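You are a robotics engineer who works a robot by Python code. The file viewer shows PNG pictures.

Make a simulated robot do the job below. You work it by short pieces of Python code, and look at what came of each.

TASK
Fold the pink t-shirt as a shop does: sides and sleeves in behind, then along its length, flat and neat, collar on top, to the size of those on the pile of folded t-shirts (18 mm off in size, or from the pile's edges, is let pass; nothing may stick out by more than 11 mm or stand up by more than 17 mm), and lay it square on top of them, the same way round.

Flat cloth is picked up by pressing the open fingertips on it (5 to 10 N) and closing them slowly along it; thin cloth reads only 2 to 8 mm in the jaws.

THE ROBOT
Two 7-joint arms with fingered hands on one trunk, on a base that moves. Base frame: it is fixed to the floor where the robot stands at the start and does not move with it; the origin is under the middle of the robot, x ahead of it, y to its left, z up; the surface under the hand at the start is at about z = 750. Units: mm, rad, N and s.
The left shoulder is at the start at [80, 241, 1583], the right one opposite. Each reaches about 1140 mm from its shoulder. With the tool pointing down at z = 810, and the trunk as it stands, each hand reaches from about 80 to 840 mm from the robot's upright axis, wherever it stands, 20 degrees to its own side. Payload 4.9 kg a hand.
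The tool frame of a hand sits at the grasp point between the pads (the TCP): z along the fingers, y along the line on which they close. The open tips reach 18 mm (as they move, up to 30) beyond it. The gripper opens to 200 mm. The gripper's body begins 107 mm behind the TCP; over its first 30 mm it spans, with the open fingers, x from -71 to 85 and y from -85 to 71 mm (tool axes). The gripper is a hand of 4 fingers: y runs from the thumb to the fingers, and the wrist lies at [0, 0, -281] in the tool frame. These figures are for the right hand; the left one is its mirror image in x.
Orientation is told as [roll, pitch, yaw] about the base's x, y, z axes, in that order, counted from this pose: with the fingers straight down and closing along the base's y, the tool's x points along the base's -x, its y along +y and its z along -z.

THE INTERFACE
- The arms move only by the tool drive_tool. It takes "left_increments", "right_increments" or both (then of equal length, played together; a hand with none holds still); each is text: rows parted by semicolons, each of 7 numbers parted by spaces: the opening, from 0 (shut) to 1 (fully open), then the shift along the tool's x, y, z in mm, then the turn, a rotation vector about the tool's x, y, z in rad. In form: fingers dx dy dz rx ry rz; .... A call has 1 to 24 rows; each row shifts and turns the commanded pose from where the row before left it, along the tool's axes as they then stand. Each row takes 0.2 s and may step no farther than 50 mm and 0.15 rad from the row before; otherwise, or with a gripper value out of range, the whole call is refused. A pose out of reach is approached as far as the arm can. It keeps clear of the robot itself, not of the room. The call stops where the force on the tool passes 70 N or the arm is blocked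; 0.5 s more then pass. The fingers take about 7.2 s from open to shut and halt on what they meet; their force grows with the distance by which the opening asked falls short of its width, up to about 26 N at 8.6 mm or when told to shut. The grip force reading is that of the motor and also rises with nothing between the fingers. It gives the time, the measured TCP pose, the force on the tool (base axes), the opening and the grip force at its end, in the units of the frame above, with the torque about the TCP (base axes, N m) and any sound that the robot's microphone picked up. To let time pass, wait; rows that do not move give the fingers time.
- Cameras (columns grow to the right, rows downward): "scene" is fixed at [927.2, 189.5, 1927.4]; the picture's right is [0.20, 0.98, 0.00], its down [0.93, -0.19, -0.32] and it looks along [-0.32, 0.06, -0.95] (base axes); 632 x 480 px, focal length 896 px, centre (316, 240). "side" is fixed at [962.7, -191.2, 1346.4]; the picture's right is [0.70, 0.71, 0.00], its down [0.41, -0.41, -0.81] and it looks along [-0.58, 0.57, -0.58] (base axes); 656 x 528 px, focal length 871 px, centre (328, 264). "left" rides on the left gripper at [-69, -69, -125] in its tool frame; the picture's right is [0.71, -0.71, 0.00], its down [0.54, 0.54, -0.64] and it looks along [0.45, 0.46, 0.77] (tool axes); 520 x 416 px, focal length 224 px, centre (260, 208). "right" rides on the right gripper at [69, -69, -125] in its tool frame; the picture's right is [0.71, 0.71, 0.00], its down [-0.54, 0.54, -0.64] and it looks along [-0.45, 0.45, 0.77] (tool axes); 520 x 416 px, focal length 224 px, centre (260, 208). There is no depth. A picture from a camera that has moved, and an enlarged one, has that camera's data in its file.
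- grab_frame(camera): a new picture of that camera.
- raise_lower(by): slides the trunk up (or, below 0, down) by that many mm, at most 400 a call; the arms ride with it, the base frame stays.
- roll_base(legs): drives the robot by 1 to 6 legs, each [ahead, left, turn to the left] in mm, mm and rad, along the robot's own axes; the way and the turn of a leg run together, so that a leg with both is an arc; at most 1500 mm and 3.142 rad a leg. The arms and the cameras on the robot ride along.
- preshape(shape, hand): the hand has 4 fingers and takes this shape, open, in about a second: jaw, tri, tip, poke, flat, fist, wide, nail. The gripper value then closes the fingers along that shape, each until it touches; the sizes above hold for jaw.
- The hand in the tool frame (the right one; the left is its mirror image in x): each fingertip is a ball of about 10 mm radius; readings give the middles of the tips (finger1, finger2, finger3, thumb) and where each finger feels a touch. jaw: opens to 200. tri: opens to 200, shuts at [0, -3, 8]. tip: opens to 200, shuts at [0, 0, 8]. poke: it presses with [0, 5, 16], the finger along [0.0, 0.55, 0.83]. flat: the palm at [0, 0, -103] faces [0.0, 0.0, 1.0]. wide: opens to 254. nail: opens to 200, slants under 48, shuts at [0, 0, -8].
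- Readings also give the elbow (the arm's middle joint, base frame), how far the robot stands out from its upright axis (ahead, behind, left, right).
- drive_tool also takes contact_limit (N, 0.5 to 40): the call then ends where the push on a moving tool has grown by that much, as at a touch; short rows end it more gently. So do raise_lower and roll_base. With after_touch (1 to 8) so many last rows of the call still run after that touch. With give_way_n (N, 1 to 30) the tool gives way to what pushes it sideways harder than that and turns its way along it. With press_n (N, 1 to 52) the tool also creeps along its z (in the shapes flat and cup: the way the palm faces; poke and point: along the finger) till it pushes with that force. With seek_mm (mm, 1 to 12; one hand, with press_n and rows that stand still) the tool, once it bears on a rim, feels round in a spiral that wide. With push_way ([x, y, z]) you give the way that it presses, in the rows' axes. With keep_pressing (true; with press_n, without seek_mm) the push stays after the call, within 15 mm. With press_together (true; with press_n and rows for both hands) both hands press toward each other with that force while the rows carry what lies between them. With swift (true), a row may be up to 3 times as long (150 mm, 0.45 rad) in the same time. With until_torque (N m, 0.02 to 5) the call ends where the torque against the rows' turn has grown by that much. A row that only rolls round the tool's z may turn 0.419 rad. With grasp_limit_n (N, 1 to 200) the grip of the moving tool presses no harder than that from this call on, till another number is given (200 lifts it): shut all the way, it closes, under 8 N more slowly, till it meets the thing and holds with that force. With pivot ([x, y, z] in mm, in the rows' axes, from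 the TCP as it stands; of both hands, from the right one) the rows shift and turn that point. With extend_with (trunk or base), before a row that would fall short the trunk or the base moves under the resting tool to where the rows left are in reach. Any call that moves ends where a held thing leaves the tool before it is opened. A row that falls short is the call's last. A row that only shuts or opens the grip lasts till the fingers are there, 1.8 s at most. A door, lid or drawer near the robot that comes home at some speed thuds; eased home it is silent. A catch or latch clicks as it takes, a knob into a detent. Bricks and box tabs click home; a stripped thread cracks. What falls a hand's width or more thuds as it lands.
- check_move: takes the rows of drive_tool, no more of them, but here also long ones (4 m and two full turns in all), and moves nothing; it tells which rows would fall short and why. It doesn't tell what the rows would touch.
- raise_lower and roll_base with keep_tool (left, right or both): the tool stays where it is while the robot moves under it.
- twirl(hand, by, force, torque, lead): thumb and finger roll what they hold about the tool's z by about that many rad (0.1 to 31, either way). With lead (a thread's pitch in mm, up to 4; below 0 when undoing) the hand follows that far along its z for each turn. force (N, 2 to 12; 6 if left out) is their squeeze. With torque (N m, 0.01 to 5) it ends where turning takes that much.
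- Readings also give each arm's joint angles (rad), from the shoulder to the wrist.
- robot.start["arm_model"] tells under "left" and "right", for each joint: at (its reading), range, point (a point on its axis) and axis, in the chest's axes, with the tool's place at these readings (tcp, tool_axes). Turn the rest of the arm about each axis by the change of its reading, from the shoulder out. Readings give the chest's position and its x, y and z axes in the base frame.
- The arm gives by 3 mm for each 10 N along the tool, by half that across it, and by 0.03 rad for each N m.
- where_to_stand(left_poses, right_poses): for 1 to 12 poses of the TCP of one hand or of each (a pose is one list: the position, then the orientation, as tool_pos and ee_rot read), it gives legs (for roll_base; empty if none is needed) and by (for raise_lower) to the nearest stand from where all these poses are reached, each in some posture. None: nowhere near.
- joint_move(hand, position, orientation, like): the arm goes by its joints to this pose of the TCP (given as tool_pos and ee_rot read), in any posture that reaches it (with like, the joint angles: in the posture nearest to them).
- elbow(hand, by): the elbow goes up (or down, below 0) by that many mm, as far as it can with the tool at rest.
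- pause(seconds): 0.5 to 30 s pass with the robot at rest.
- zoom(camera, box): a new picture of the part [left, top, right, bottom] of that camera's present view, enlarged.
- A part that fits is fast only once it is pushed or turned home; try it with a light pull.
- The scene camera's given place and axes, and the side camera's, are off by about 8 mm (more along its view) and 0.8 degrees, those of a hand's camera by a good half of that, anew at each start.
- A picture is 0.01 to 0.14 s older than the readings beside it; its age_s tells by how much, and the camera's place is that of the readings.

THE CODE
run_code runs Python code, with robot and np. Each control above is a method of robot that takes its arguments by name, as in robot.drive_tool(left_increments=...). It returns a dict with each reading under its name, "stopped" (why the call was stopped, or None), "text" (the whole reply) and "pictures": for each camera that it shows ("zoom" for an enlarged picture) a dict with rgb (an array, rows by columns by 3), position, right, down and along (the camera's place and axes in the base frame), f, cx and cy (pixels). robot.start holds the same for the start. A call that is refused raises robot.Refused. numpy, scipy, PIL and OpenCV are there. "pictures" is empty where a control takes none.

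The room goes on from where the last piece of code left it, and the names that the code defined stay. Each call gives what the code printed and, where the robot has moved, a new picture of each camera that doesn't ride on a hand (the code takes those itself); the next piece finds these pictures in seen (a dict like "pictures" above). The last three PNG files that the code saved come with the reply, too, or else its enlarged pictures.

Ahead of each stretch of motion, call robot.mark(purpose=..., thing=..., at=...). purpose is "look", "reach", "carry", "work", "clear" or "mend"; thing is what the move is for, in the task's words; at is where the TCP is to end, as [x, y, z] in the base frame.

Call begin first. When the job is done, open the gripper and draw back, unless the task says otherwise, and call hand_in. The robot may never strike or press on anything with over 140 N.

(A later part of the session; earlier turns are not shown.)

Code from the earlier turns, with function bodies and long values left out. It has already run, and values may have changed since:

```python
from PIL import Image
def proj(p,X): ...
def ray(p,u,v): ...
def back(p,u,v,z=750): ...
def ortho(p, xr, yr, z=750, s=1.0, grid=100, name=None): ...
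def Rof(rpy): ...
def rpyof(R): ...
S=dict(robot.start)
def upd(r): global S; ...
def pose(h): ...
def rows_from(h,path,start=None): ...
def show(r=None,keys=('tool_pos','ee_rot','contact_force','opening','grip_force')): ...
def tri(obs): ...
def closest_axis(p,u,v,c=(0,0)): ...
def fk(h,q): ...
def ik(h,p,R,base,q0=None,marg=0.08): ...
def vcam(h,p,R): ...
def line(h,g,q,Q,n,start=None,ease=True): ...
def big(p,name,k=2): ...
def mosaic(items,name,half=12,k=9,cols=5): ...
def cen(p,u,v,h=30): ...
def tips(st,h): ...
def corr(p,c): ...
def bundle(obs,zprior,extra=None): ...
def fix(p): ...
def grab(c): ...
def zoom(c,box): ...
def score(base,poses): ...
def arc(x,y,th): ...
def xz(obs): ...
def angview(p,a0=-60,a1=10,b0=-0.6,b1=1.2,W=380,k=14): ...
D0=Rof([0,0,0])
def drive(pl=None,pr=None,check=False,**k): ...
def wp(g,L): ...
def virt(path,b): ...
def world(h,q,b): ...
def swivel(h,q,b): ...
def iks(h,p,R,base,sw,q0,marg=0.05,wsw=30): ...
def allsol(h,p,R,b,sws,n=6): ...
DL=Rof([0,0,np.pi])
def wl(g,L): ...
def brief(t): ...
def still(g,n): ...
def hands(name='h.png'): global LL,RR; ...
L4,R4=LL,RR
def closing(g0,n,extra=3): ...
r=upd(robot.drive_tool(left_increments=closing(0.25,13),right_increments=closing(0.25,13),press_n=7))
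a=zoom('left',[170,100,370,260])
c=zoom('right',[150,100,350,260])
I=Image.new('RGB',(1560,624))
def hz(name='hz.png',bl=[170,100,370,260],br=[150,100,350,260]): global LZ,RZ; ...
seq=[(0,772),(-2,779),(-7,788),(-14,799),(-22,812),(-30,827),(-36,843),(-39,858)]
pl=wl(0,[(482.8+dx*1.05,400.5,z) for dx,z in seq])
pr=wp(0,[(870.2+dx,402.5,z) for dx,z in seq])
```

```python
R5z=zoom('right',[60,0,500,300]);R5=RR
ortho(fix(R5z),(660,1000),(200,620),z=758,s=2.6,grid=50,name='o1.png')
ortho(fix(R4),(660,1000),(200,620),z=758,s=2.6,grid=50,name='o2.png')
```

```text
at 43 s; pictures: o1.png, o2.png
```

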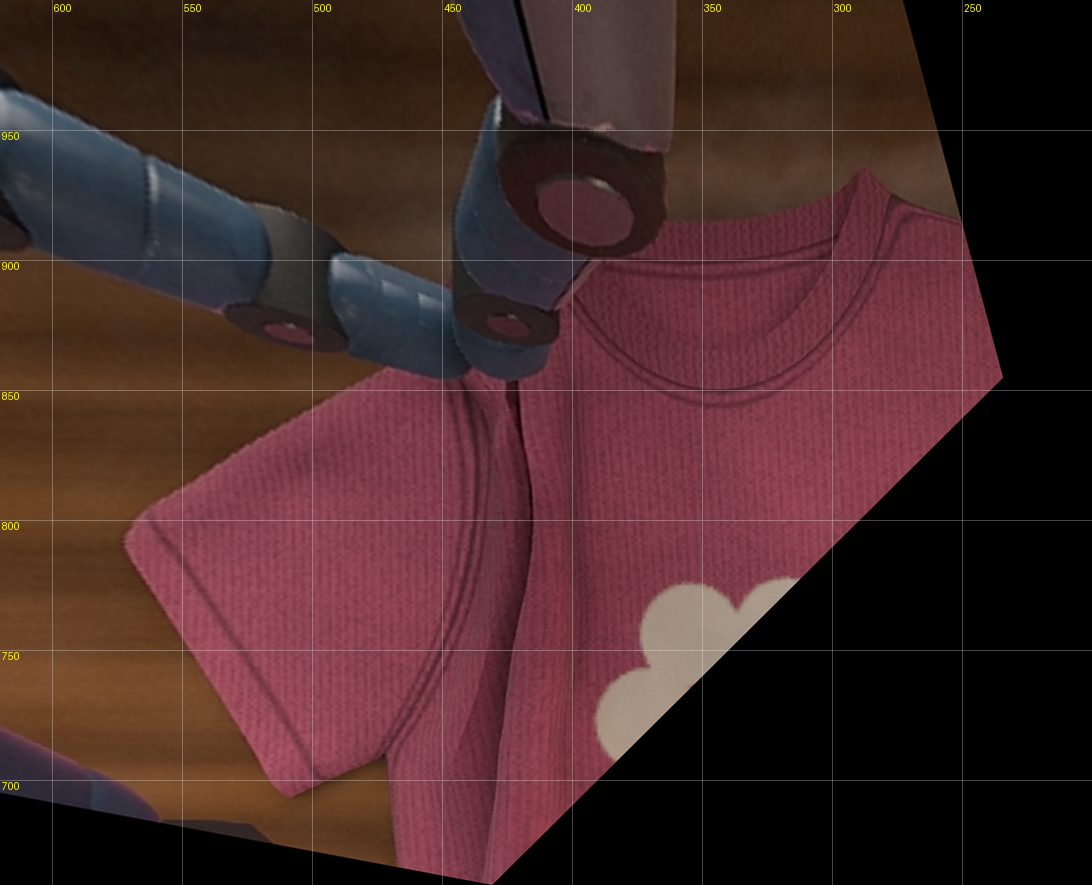

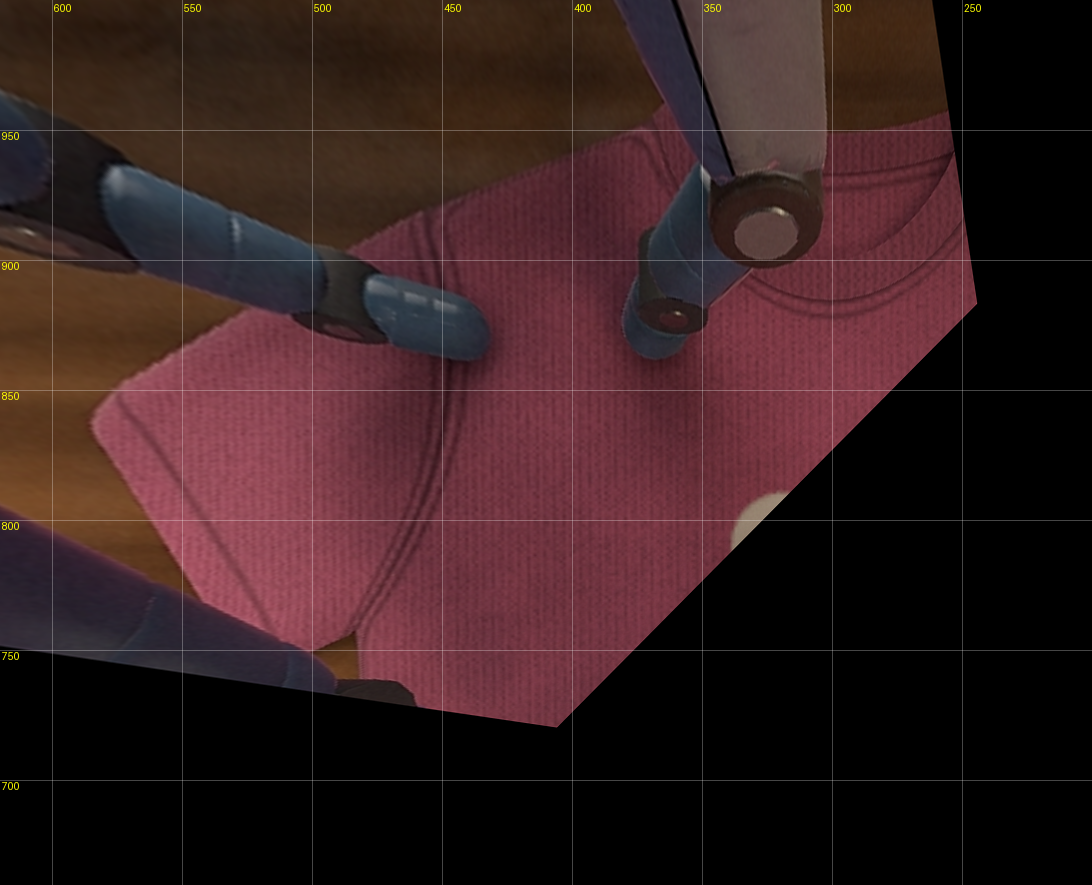

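```python
robot.mark(purpose='mend',thing='pink t-shirt, pinch the shoulder again',at=[872,416,770])
pr=wp(0.19,[(839,404,822),(845,408,813),(855,413,804),(864,416,798),(868,417,796),(868,417,796)])
drive(pr=pr);show();print(S['right_fingertips'])
RR=grab('right');RZ=zoom('right',[150,80,370,256]);big(RZ,'r.png')
ortho(fix(RZ),(800,960),(330,520),z=760,s=5,grid=20,name='o1.png')
```

```text
t 44.2 stopped None base [107.9, 292.7, 0.379] chest [112.1, 293.1, 1412.9]
left tool_pos=[449.9, 400.5, 830.3] ee_rot=[-0.002, -0.005, 3.136] contact_force=[0.0, -0.5, -2.2] opening=17.9 grip_force=26.2
right tool_pos=[868.3, 417.2, 795.7] ee_rot=[-0.002, 0.003, -0.004] contact_force=[0.0, -1.2, -1.3] opening=37.8 grip_force=0.0
[[142.3, 0.1, -8.4], [0.1, 29.0, 8.0], [-145.0, 0.0, -12.6], [0.5, -28.9, 7.9]]
at 44 s; pictures: scene, side, r.png, o1.png
```

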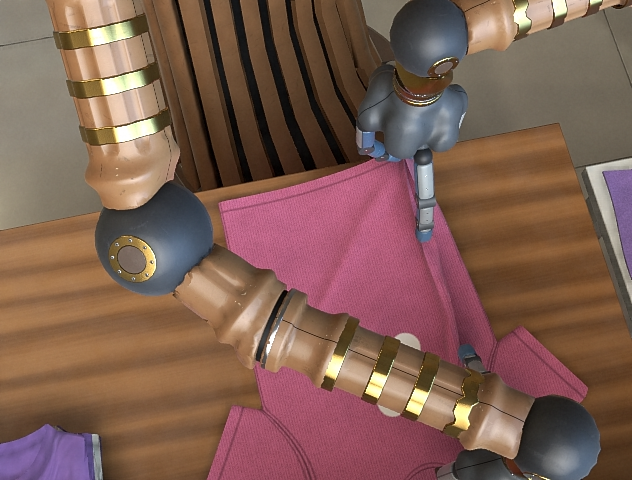

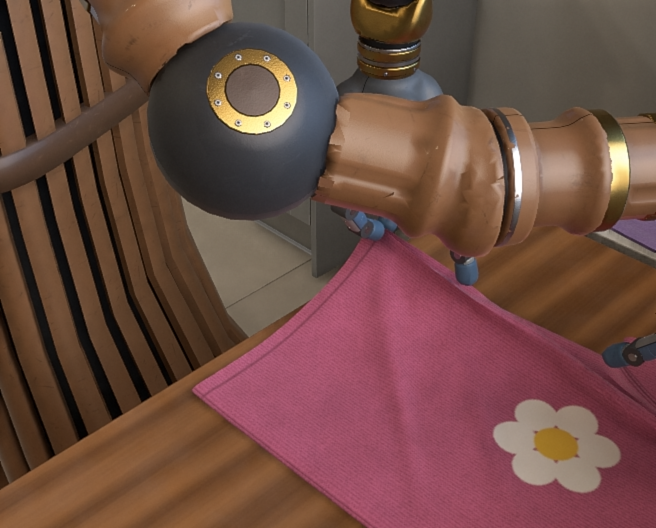

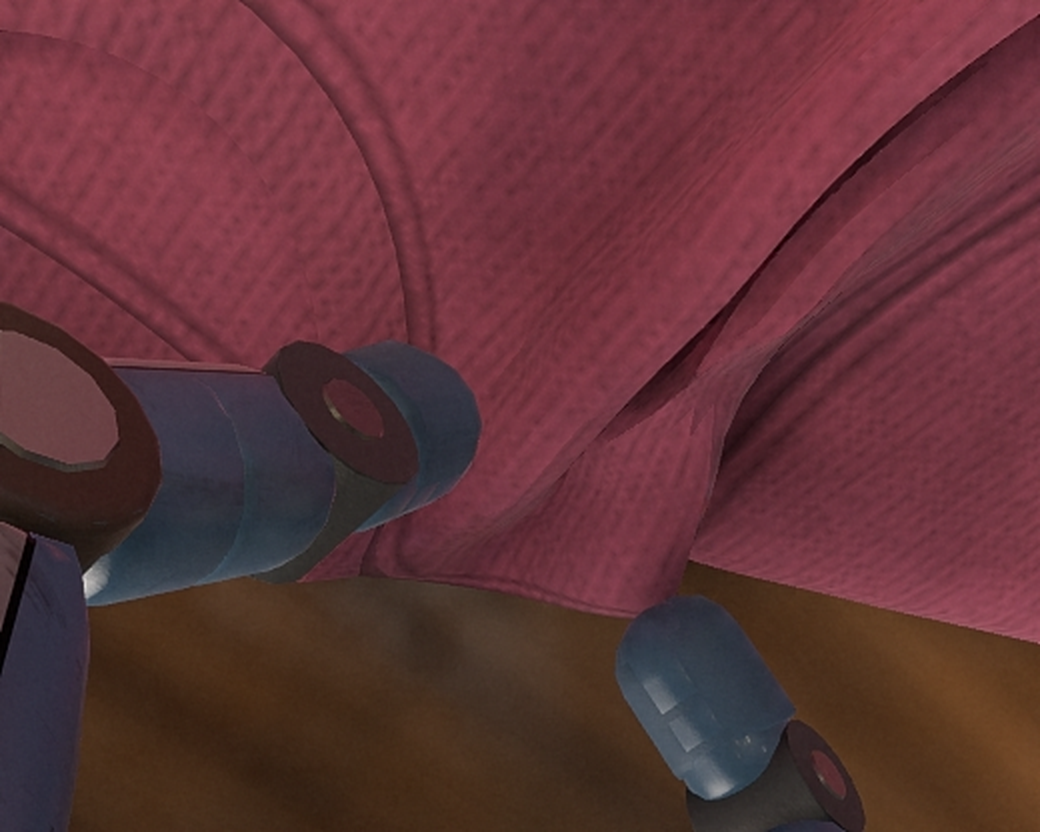

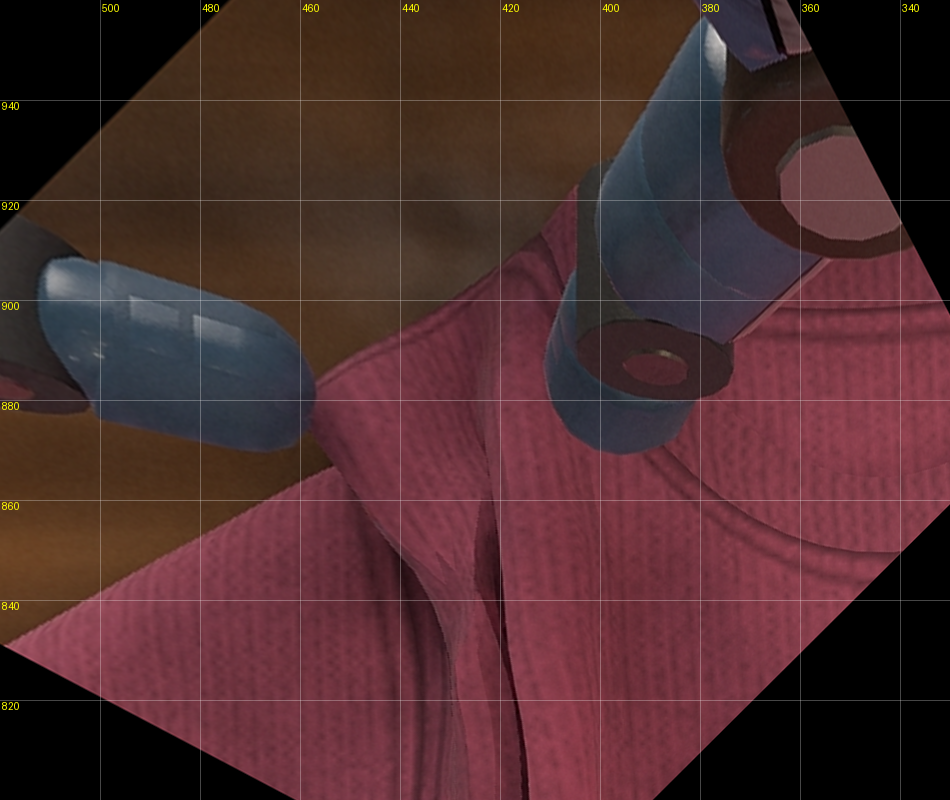

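```python
robot.mark(purpose='mend',thing='pink t-shirt, pinch the shoulder again',at=[858,429,768])
pr=wp(0.19,[(864,424,794),(859,430,789),(858,431,782),(858,431,778)])
drive(pr=pr);show()
r=upd(robot.drive_tool(right_increments=still(0.19,4)+'; '+closing(0.19,11),press_n=7));show();print(S['right_fingertips'])
hands();hz()
```

```text
t 45.3 stopped None base [107.9, 292.7, 0.379] chest [112.2, 293.2, 1412.9]
left tool_pos=[450.1, 400.6, 830.2] ee_rot=[-0.002, -0.005, 3.136] contact_force=[0.1, -0.4, -2.3] opening=17.9 grip_force=25.8
right tool_pos=[857.6, 431.2, 778.1] ee_rot=[0.004, 0.0, 0.003] contact_force=[-0.1, 0.0, -2.8] opening=37.8 grip_force=0.0
t 50.7 stopped None base [107.9, 292.7, 0.379] chest [110.8, 292.9, 1413.0]
left tool_pos=[449.6, 400.5, 830.4] ee_rot=[-0.002, -0.005, 3.136] contact_force=[0.3, -0.7, -2.0] opening=17.9 grip_force=26.2
right tool_pos=[858.3, 431.3, 765.5] ee_rot=[0.002, 0.002, 0.002] contact_force=[-1.9, -1.2, 7.3] opening=21.1 grip_force=25.9
[[118.7, 0.5, 4.7], [-0.3, 9.5, 3.4], [-115.9, 0.1, 6.1], [0.0, -11.0, 3.3]]
at 51 s; pictures: scene, side, h.png, hz.png
```

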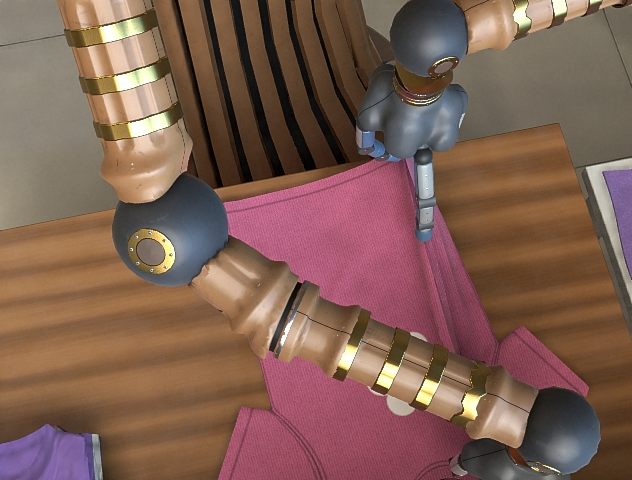

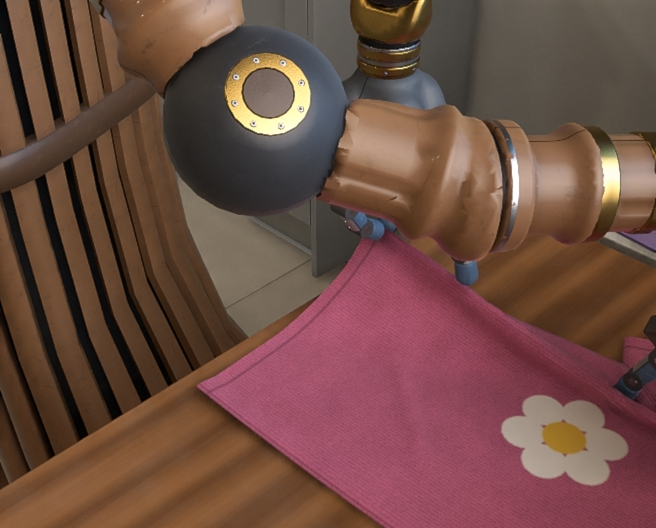

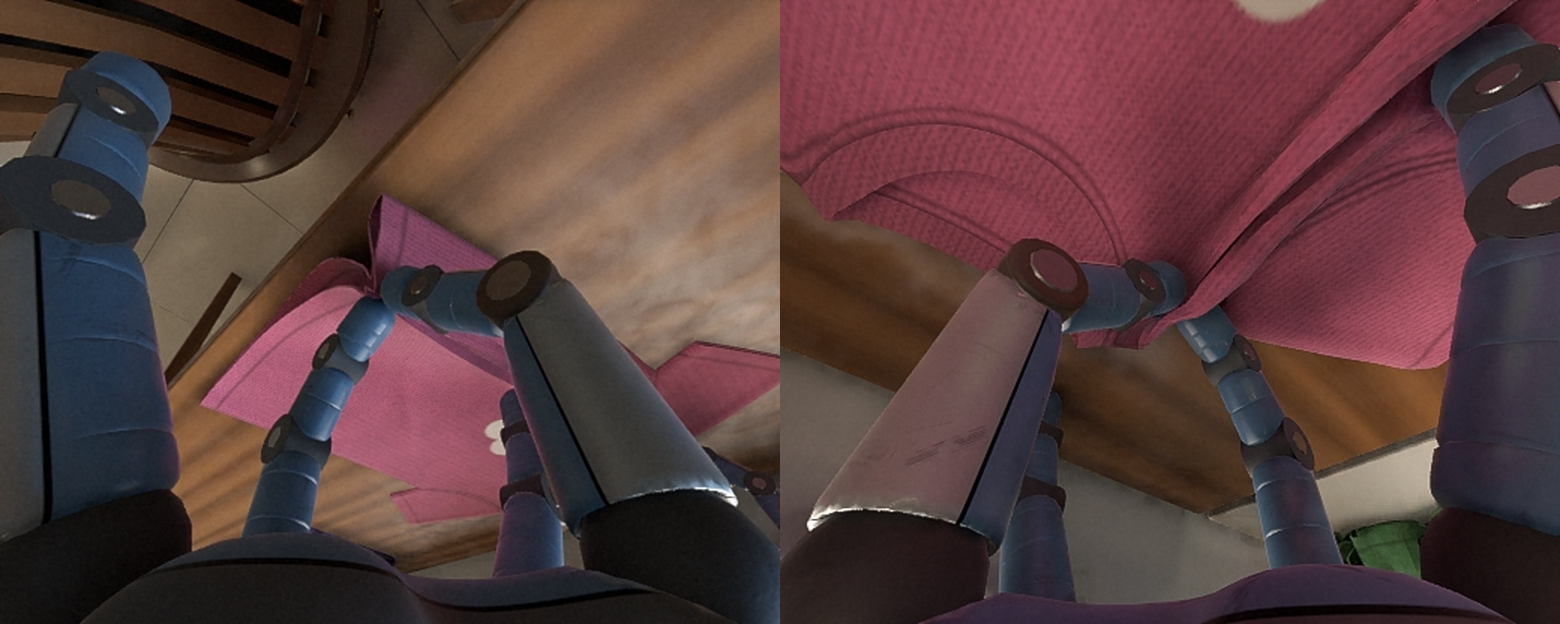

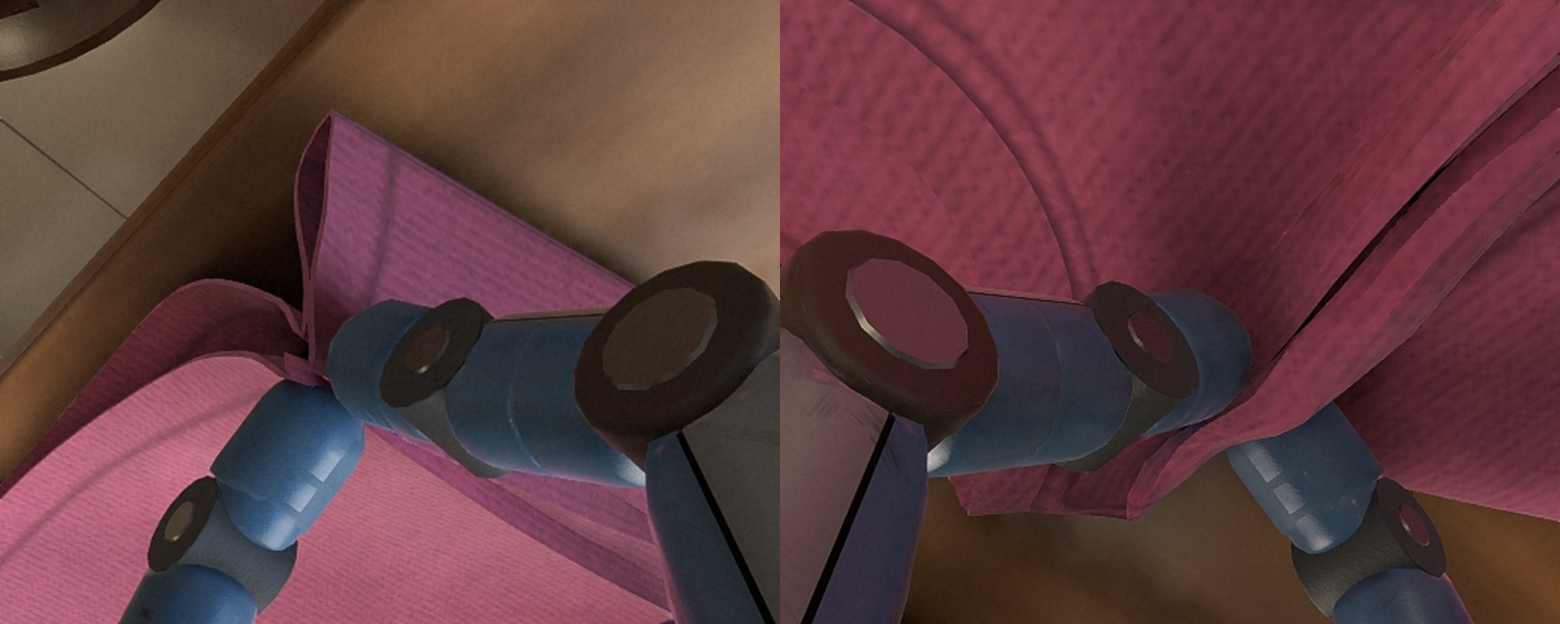

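```python
from scipy.interpolate import PchipInterpolator
def spl(pts,n,ease=0.6,tt=None):
    pts=np.array(pts,float)
    if tt is None:
        d=np.r_[0,np.cumsum(np.linalg.norm(np.diff(pts[:,:3],axis=0),axis=1))];tt=d/d[-1]
    f=PchipInterpolator(tt,pts);t=np.arange(1,n+1)/n
    return f(ease*(3*t*t-2*t**3)+(1-ease)*t)
tt=[0,0.17,0.45,0.75,1]
A=spl([(449.6,400.5,830.4),(437,415,850),(432,425,940),(432,480,1050),(432,545,1135)],24,tt=tt)
B=spl([(858.3,431.3,765.5),(849,428,830),(845,428,940),(845,480,1050),(845,545,1135)],24,tt=tt)
print(np.linalg.norm(A-B,axis=1).round(0))
robot.mark(purpose='work',thing='pink t-shirt, lift to turn it face down',at=[845,545,1135])
drive(wl(0,A),wp(0,B));show()
hands()
```

```text
[414. 414. 413. 413. 413. 413. 413. 413. 413. 413. 413. 413. 413. 413.
 413. 413. 413. 413. 413. 413. 413. 413. 413. 413.]
t 56.7 stopped None base [107.9, 292.7, 0.379] chest [112.3, 294.8, 1413.9]
left tool_pos=[431.9, 544.9, 1133.5] ee_rot=[0.0, 0.002, -3.138] contact_force=[-0.1, 0.4, -0.8] opening=17.9 grip_force=26.1
right tool_pos=[842.6, 544.8, 1131.3] ee_rot=[0.0, -0.005, 0.004] contact_force=[-1.3, 0.7, -1.4] opening=20.7 grip_force=26.0
at 57 s; pictures: scene, side, h.png
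```

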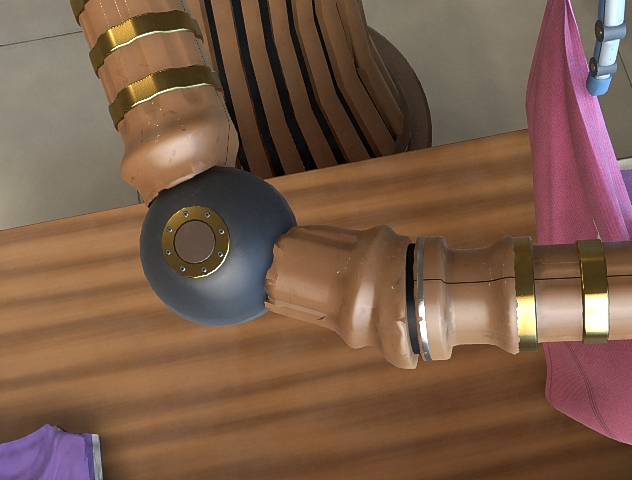

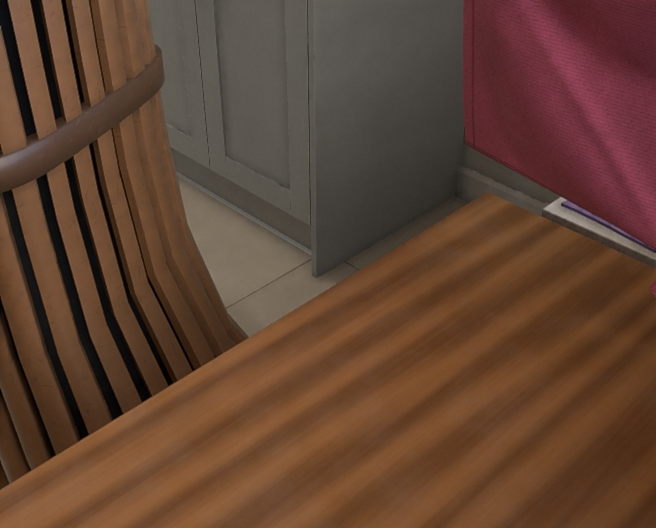

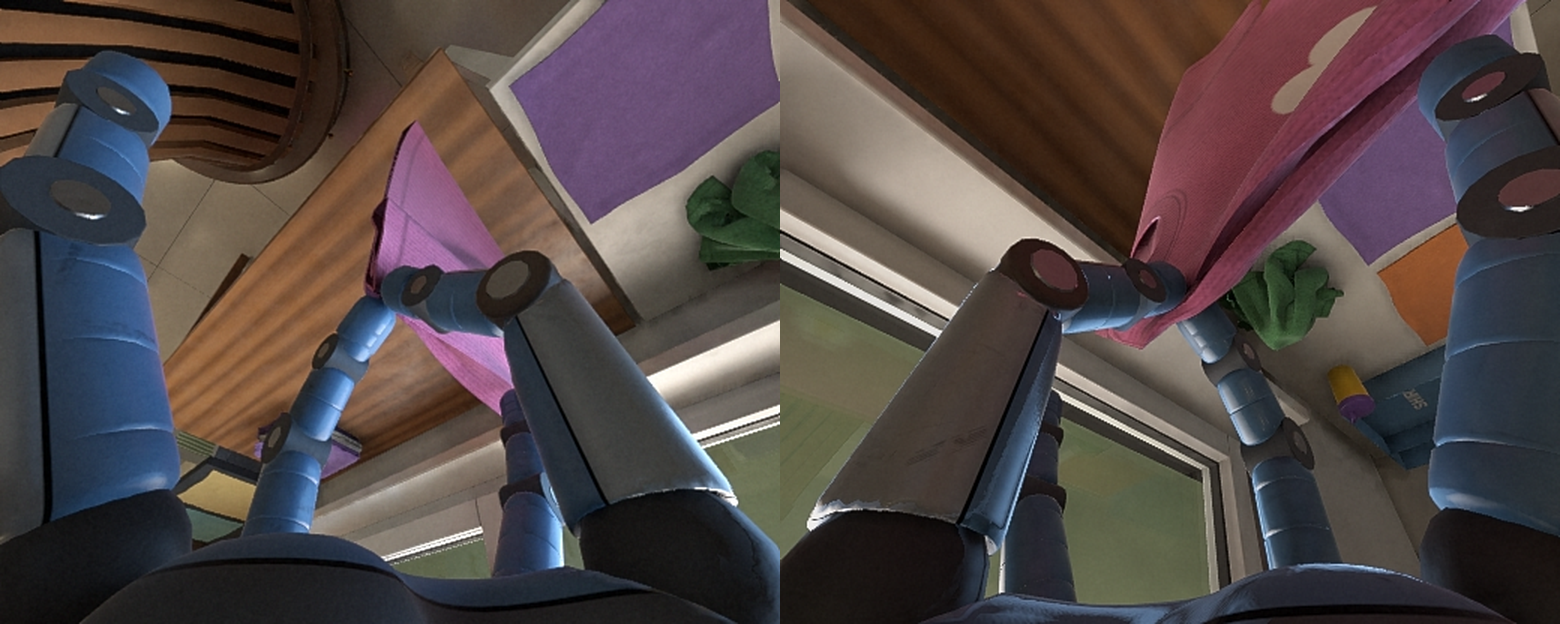

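```python
C=spl([(0,545,1133),(0,450,1048),(0,340,950),(0,230,855),(0,170,810),(0,132,786)],24,ease=0.5)
A=C+[431,0,0];B=C+[845,0,0]
print(brief(drive(wl(0,A[::3]),wp(0,B[::3]),check=True)))
robot.mark(purpose='work',thing='pink t-shirt, lay it face down with the first side folded in',at=[845,132,786])
drive(wl(0,A),wp(0,B));show()
hands()
```

```text
['every row is in reach']
t 63.6 stopped None base [107.9, 292.7, 0.379] chest [112.2, 289.6, 1413.3]
left tool_pos=[429.6, 130.3, 787.6] ee_rot=[0.002, 0.002, 3.136] contact_force=[-1.4, 0.6, -1.6] opening=17.9 grip_force=26.3
right tool_pos=[844.0, 131.2, 786.5] ee_rot=[0.002, 0.005, -0.007] contact_force=[-1.6, 0.3, -2.1] opening=20.7 grip_force=26.3
at 64 s; pictures: scene, side, h.png
```

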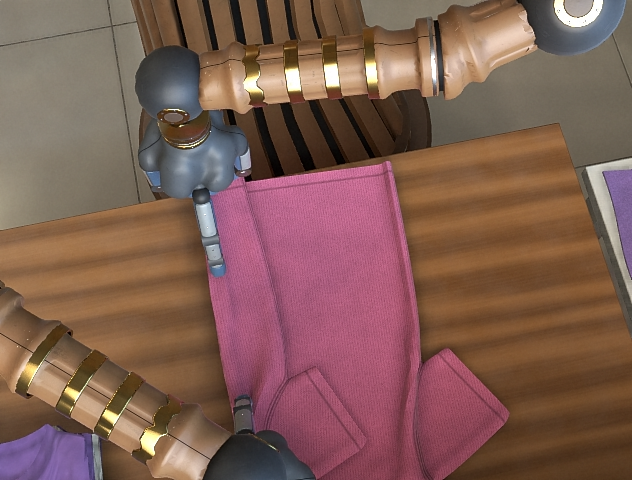

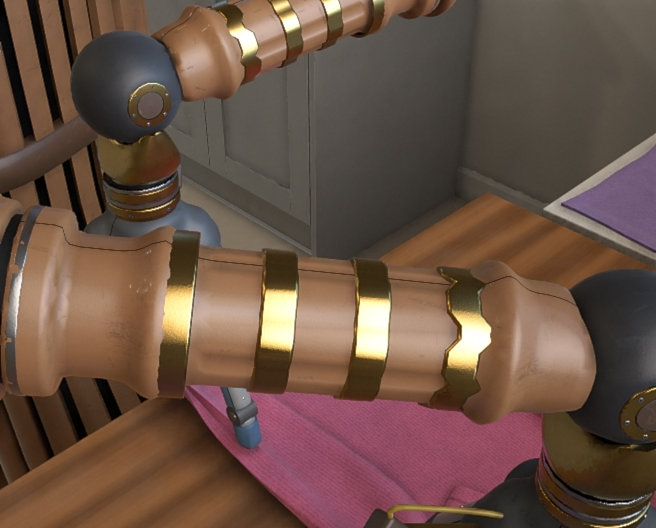

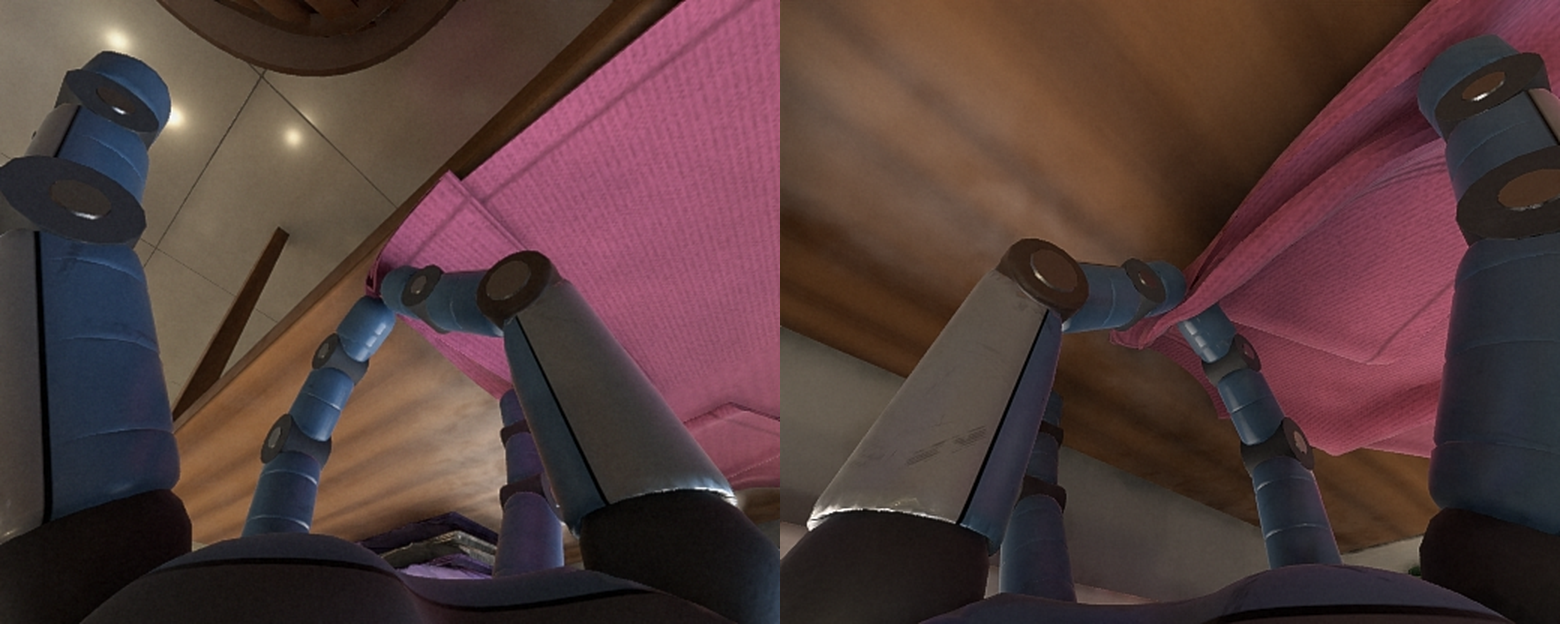

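```python
def sc(name='o1.png',xr=(380,930),yr=(20,620),z=758,s=1.7,box=None):
    global SC
    SC=grab('scene') if box is None else zoom('scene',box)
    return ortho(fix(SC),xr,yr,z=z,s=s,grid=50,name=name)
sc()
ortho(fix(RR),(640,960),(60,480),z=758,s=2.4,grid=50,name='o2.png')
```

```text
at 64 s; pictures: o1.png, o2.png
```

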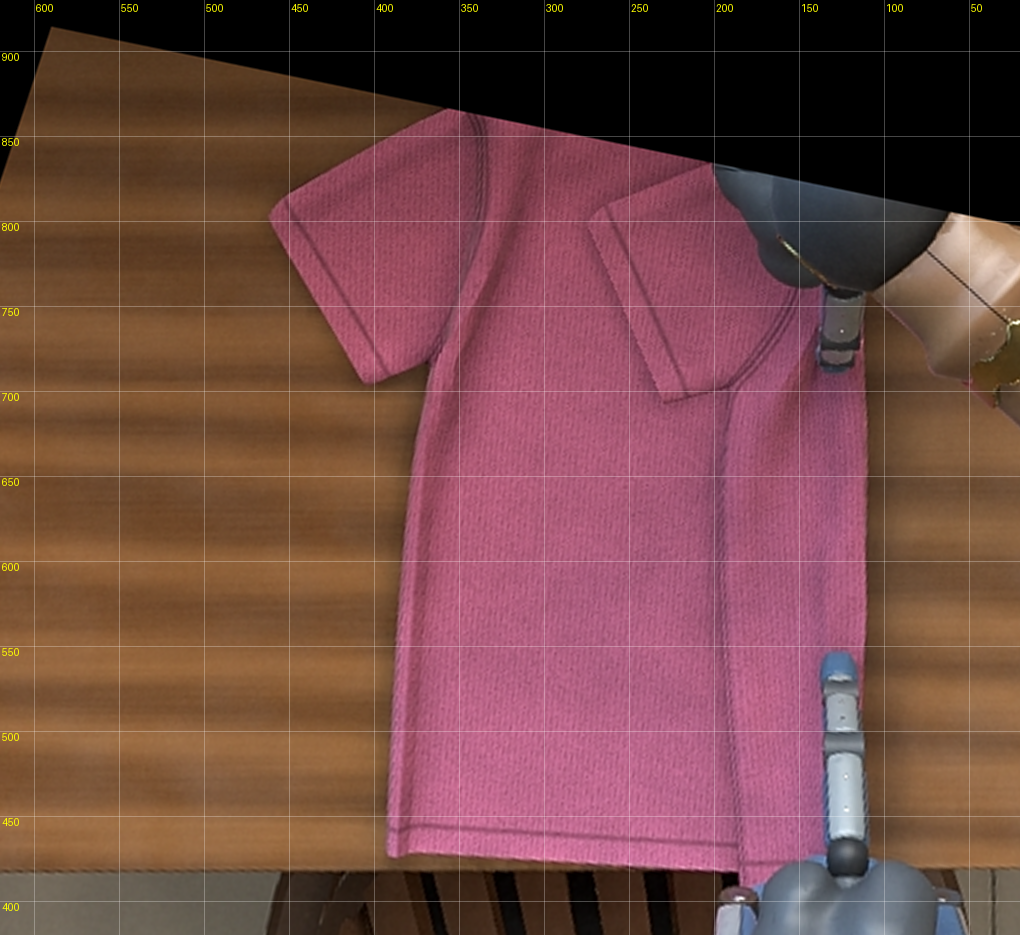

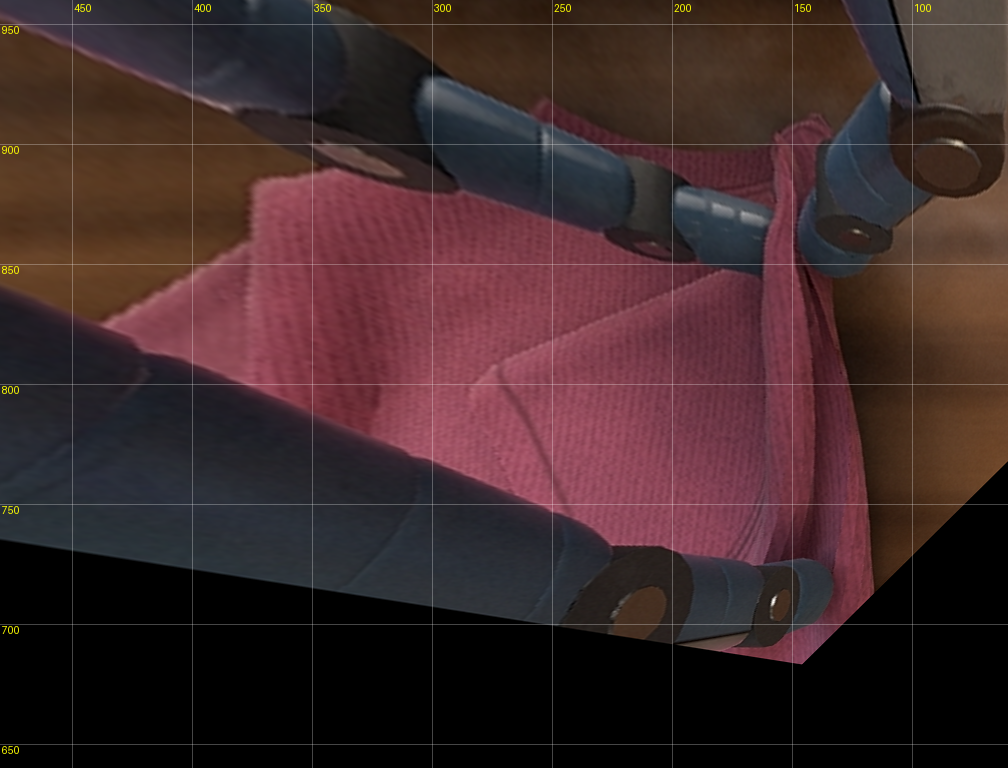

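```python
robot.mark(purpose='clear',thing='pink t-shirt, first fold',at=[825,85,880])
seq=[(0.04,0,129,785),(0.08,0,126,784),(0.12,0,122,784),(0.15,0,117,784),(0.17,0,110,784),(0.17,0,101,784),(0.17,0,92,785),(0.17,0,83,787),(0.17,-4,76,795),(0.17,-12,73,812),(0.17,-19,76,838),(0.17,-22,84,866),(0.17,-22,95,890),(0.17,-22,104,902)]
pl=[(g,np.array([431,y,z],float),DL) for g,dx,y,z in seq];pr=[(g,np.array([844+dx,y,z],float),D0) for g,dx,y,z in seq]
drive(pl,pr);show()
hands();sc()
RZ=zoom('right',[40,0,500,368]);ortho(fix(RZ),(640,960),(40,480),z=758,s=2.4,grid=50,name='o2.png')
```

```text
t 66.8 stopped None base [107.9, 292.7, 0.379] chest [112.1, 289.6, 1411.9]
left tool_pos=[431.3, 104.4, 902.3] ee_rot=[0.003, 0.0, -3.138] contact_force=[-0.2, 0.3, -1.9] opening=36.1 grip_force=0.0
right tool_pos=[820.8, 104.3, 902.3] ee_rot=[-0.002, -0.004, 0.002] contact_force=[-0.6, -1.3, -1.5] opening=34.8 grip_force=0.0
at 67 s; pictures: scene, side, h.png, o1.png, o2.png
```

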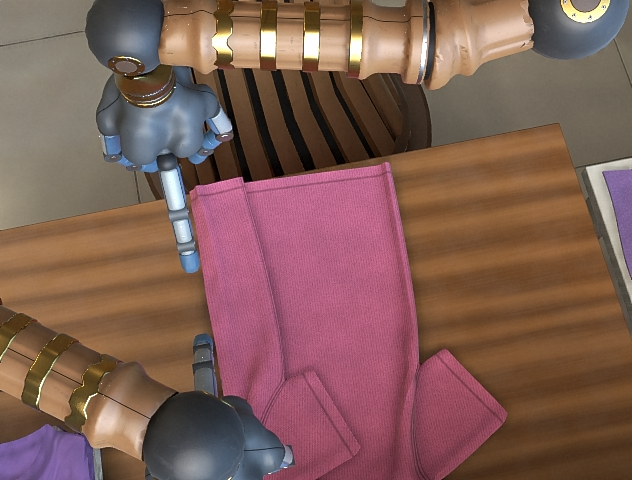

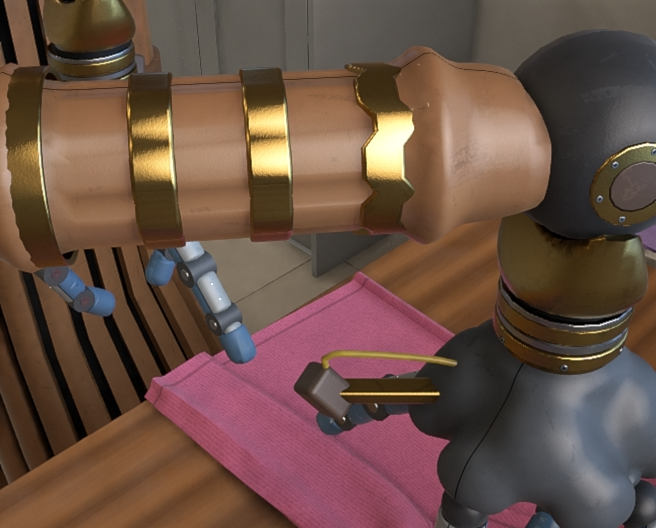

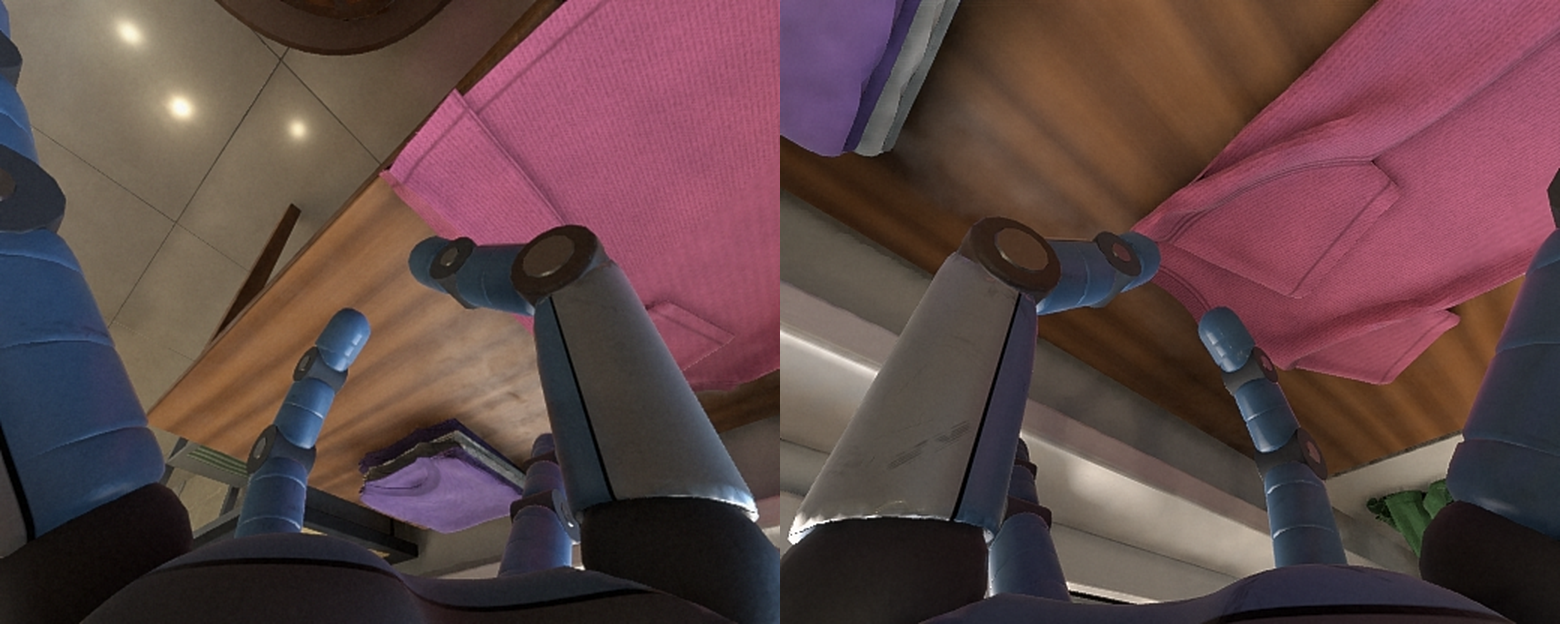

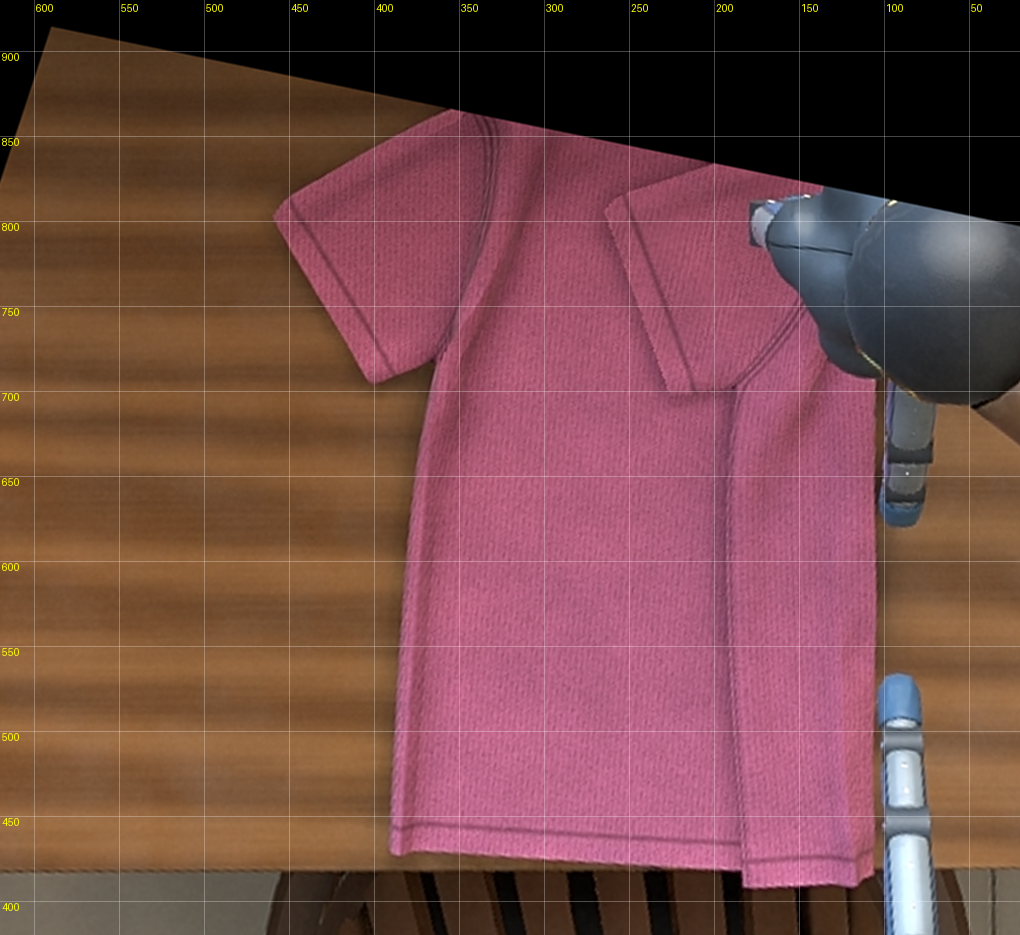

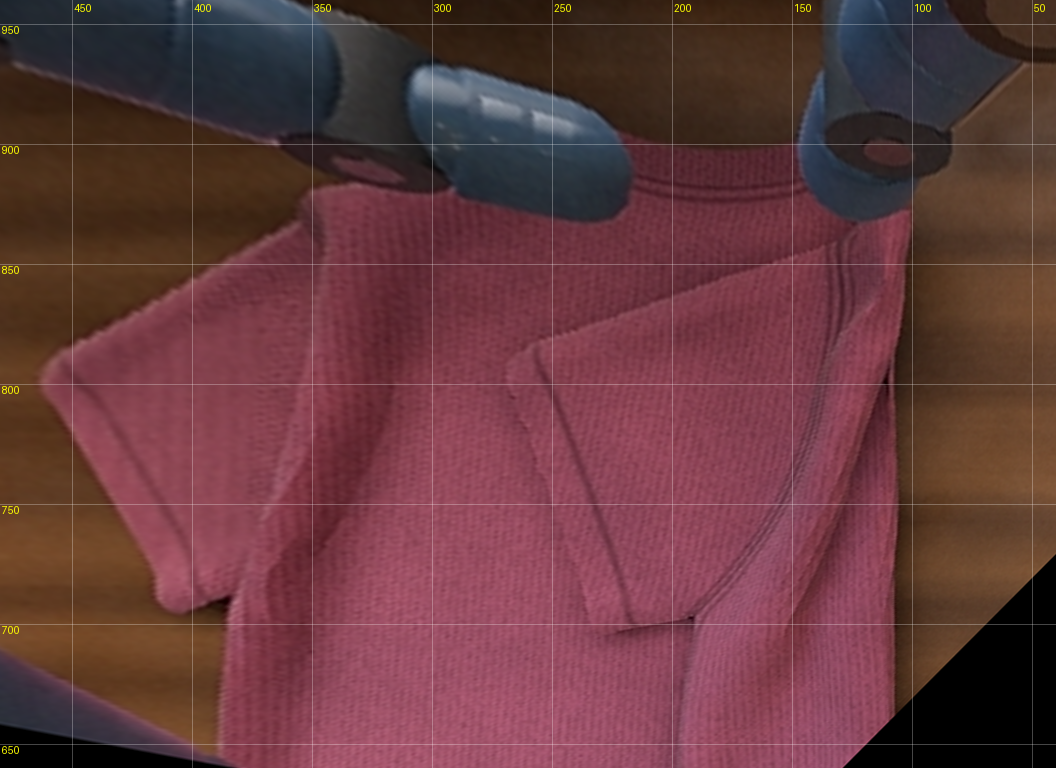

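```python
R6=zoom('right',[220,50,420,210]);big(R6,'r.png')
L6=zoom('left',[230,40,400,176]);big(L6,'l.png')
SD6=zoom('side',[120,300,420,528]);big(SD6,'s.png',1)
```

```text
at 67 s; pictures: r.png, l.png, s.png
```

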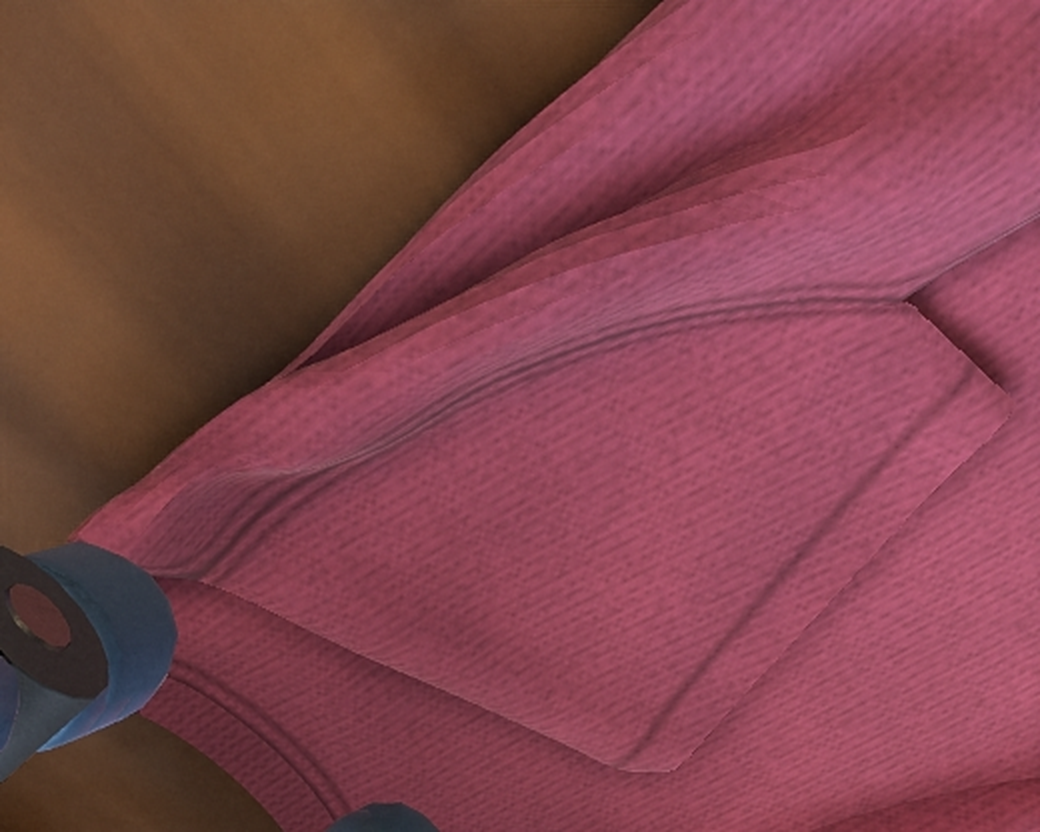

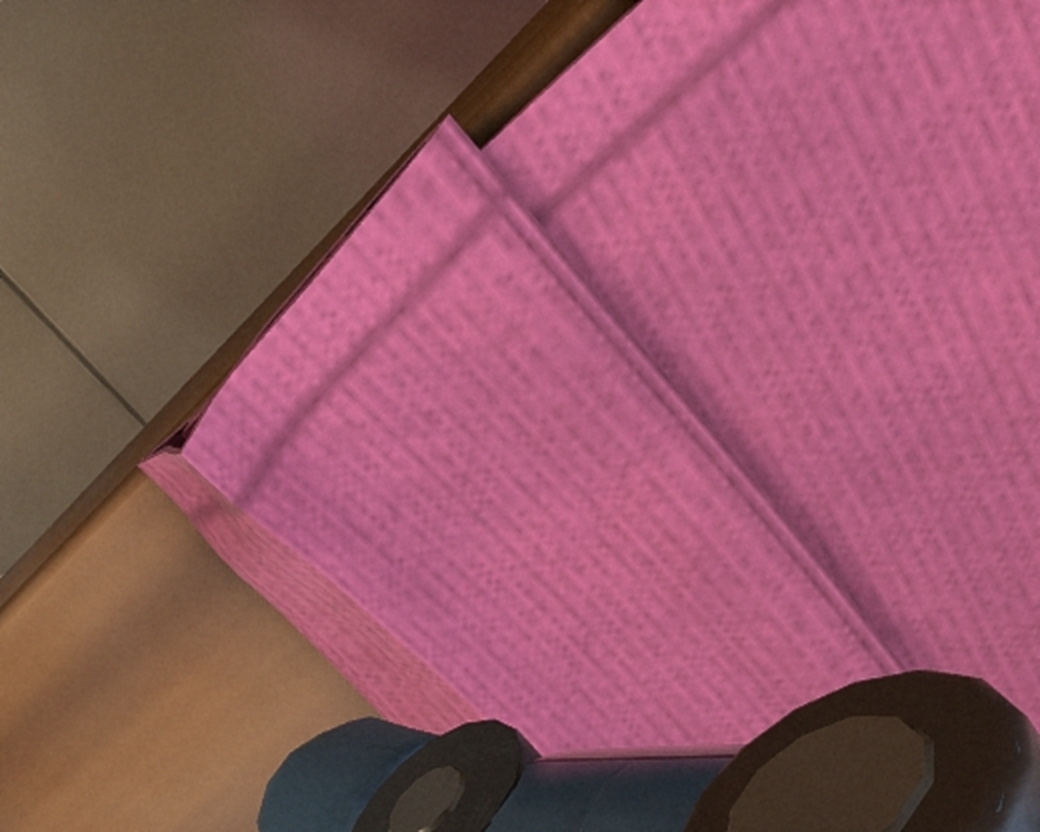

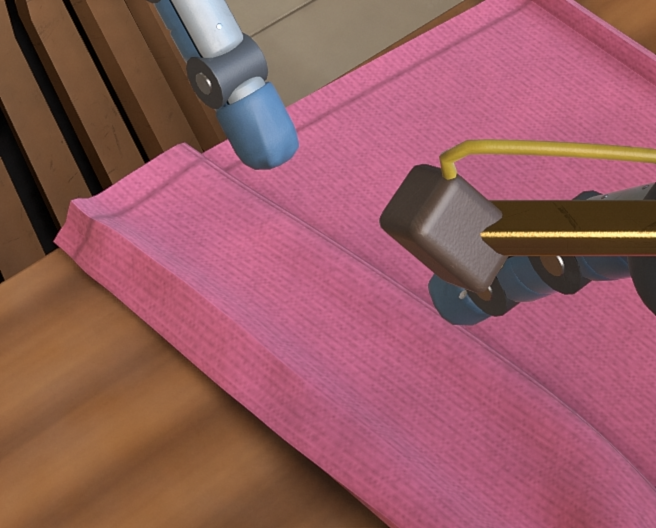

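```python
robot.mark(purpose='reach',thing='pink t-shirt, second side: hem corner and sleeve tip',at=[800,438,830])
A=spl([(431,104,902),(438,250,885),(446,372,830)],11);B=spl([(821,104,902),(808,290,890),(800,438,830)],11)
drive(wl(0.19,A),wp(0.2,B));show()
hands();sc()
```

```text
t 69.6 stopped None base [107.8, 292.7, 0.379] chest [112.2, 292.6, 1412.7]
left tool_pos=[445.9, 372.1, 830.0] ee_rot=[-0.005, 0.0, -3.14] contact_force=[-0.1, 0.2, 0.1] opening=39.7 grip_force=0.1
right tool_pos=[799.6, 437.9, 829.5] ee_rot=[0.0, -0.004, 0.002] contact_force=[0.5, -0.3, -0.8] opening=40.5 grip_force=0.1
at 70 s; pictures: scene, side, h.png, o1.png
```

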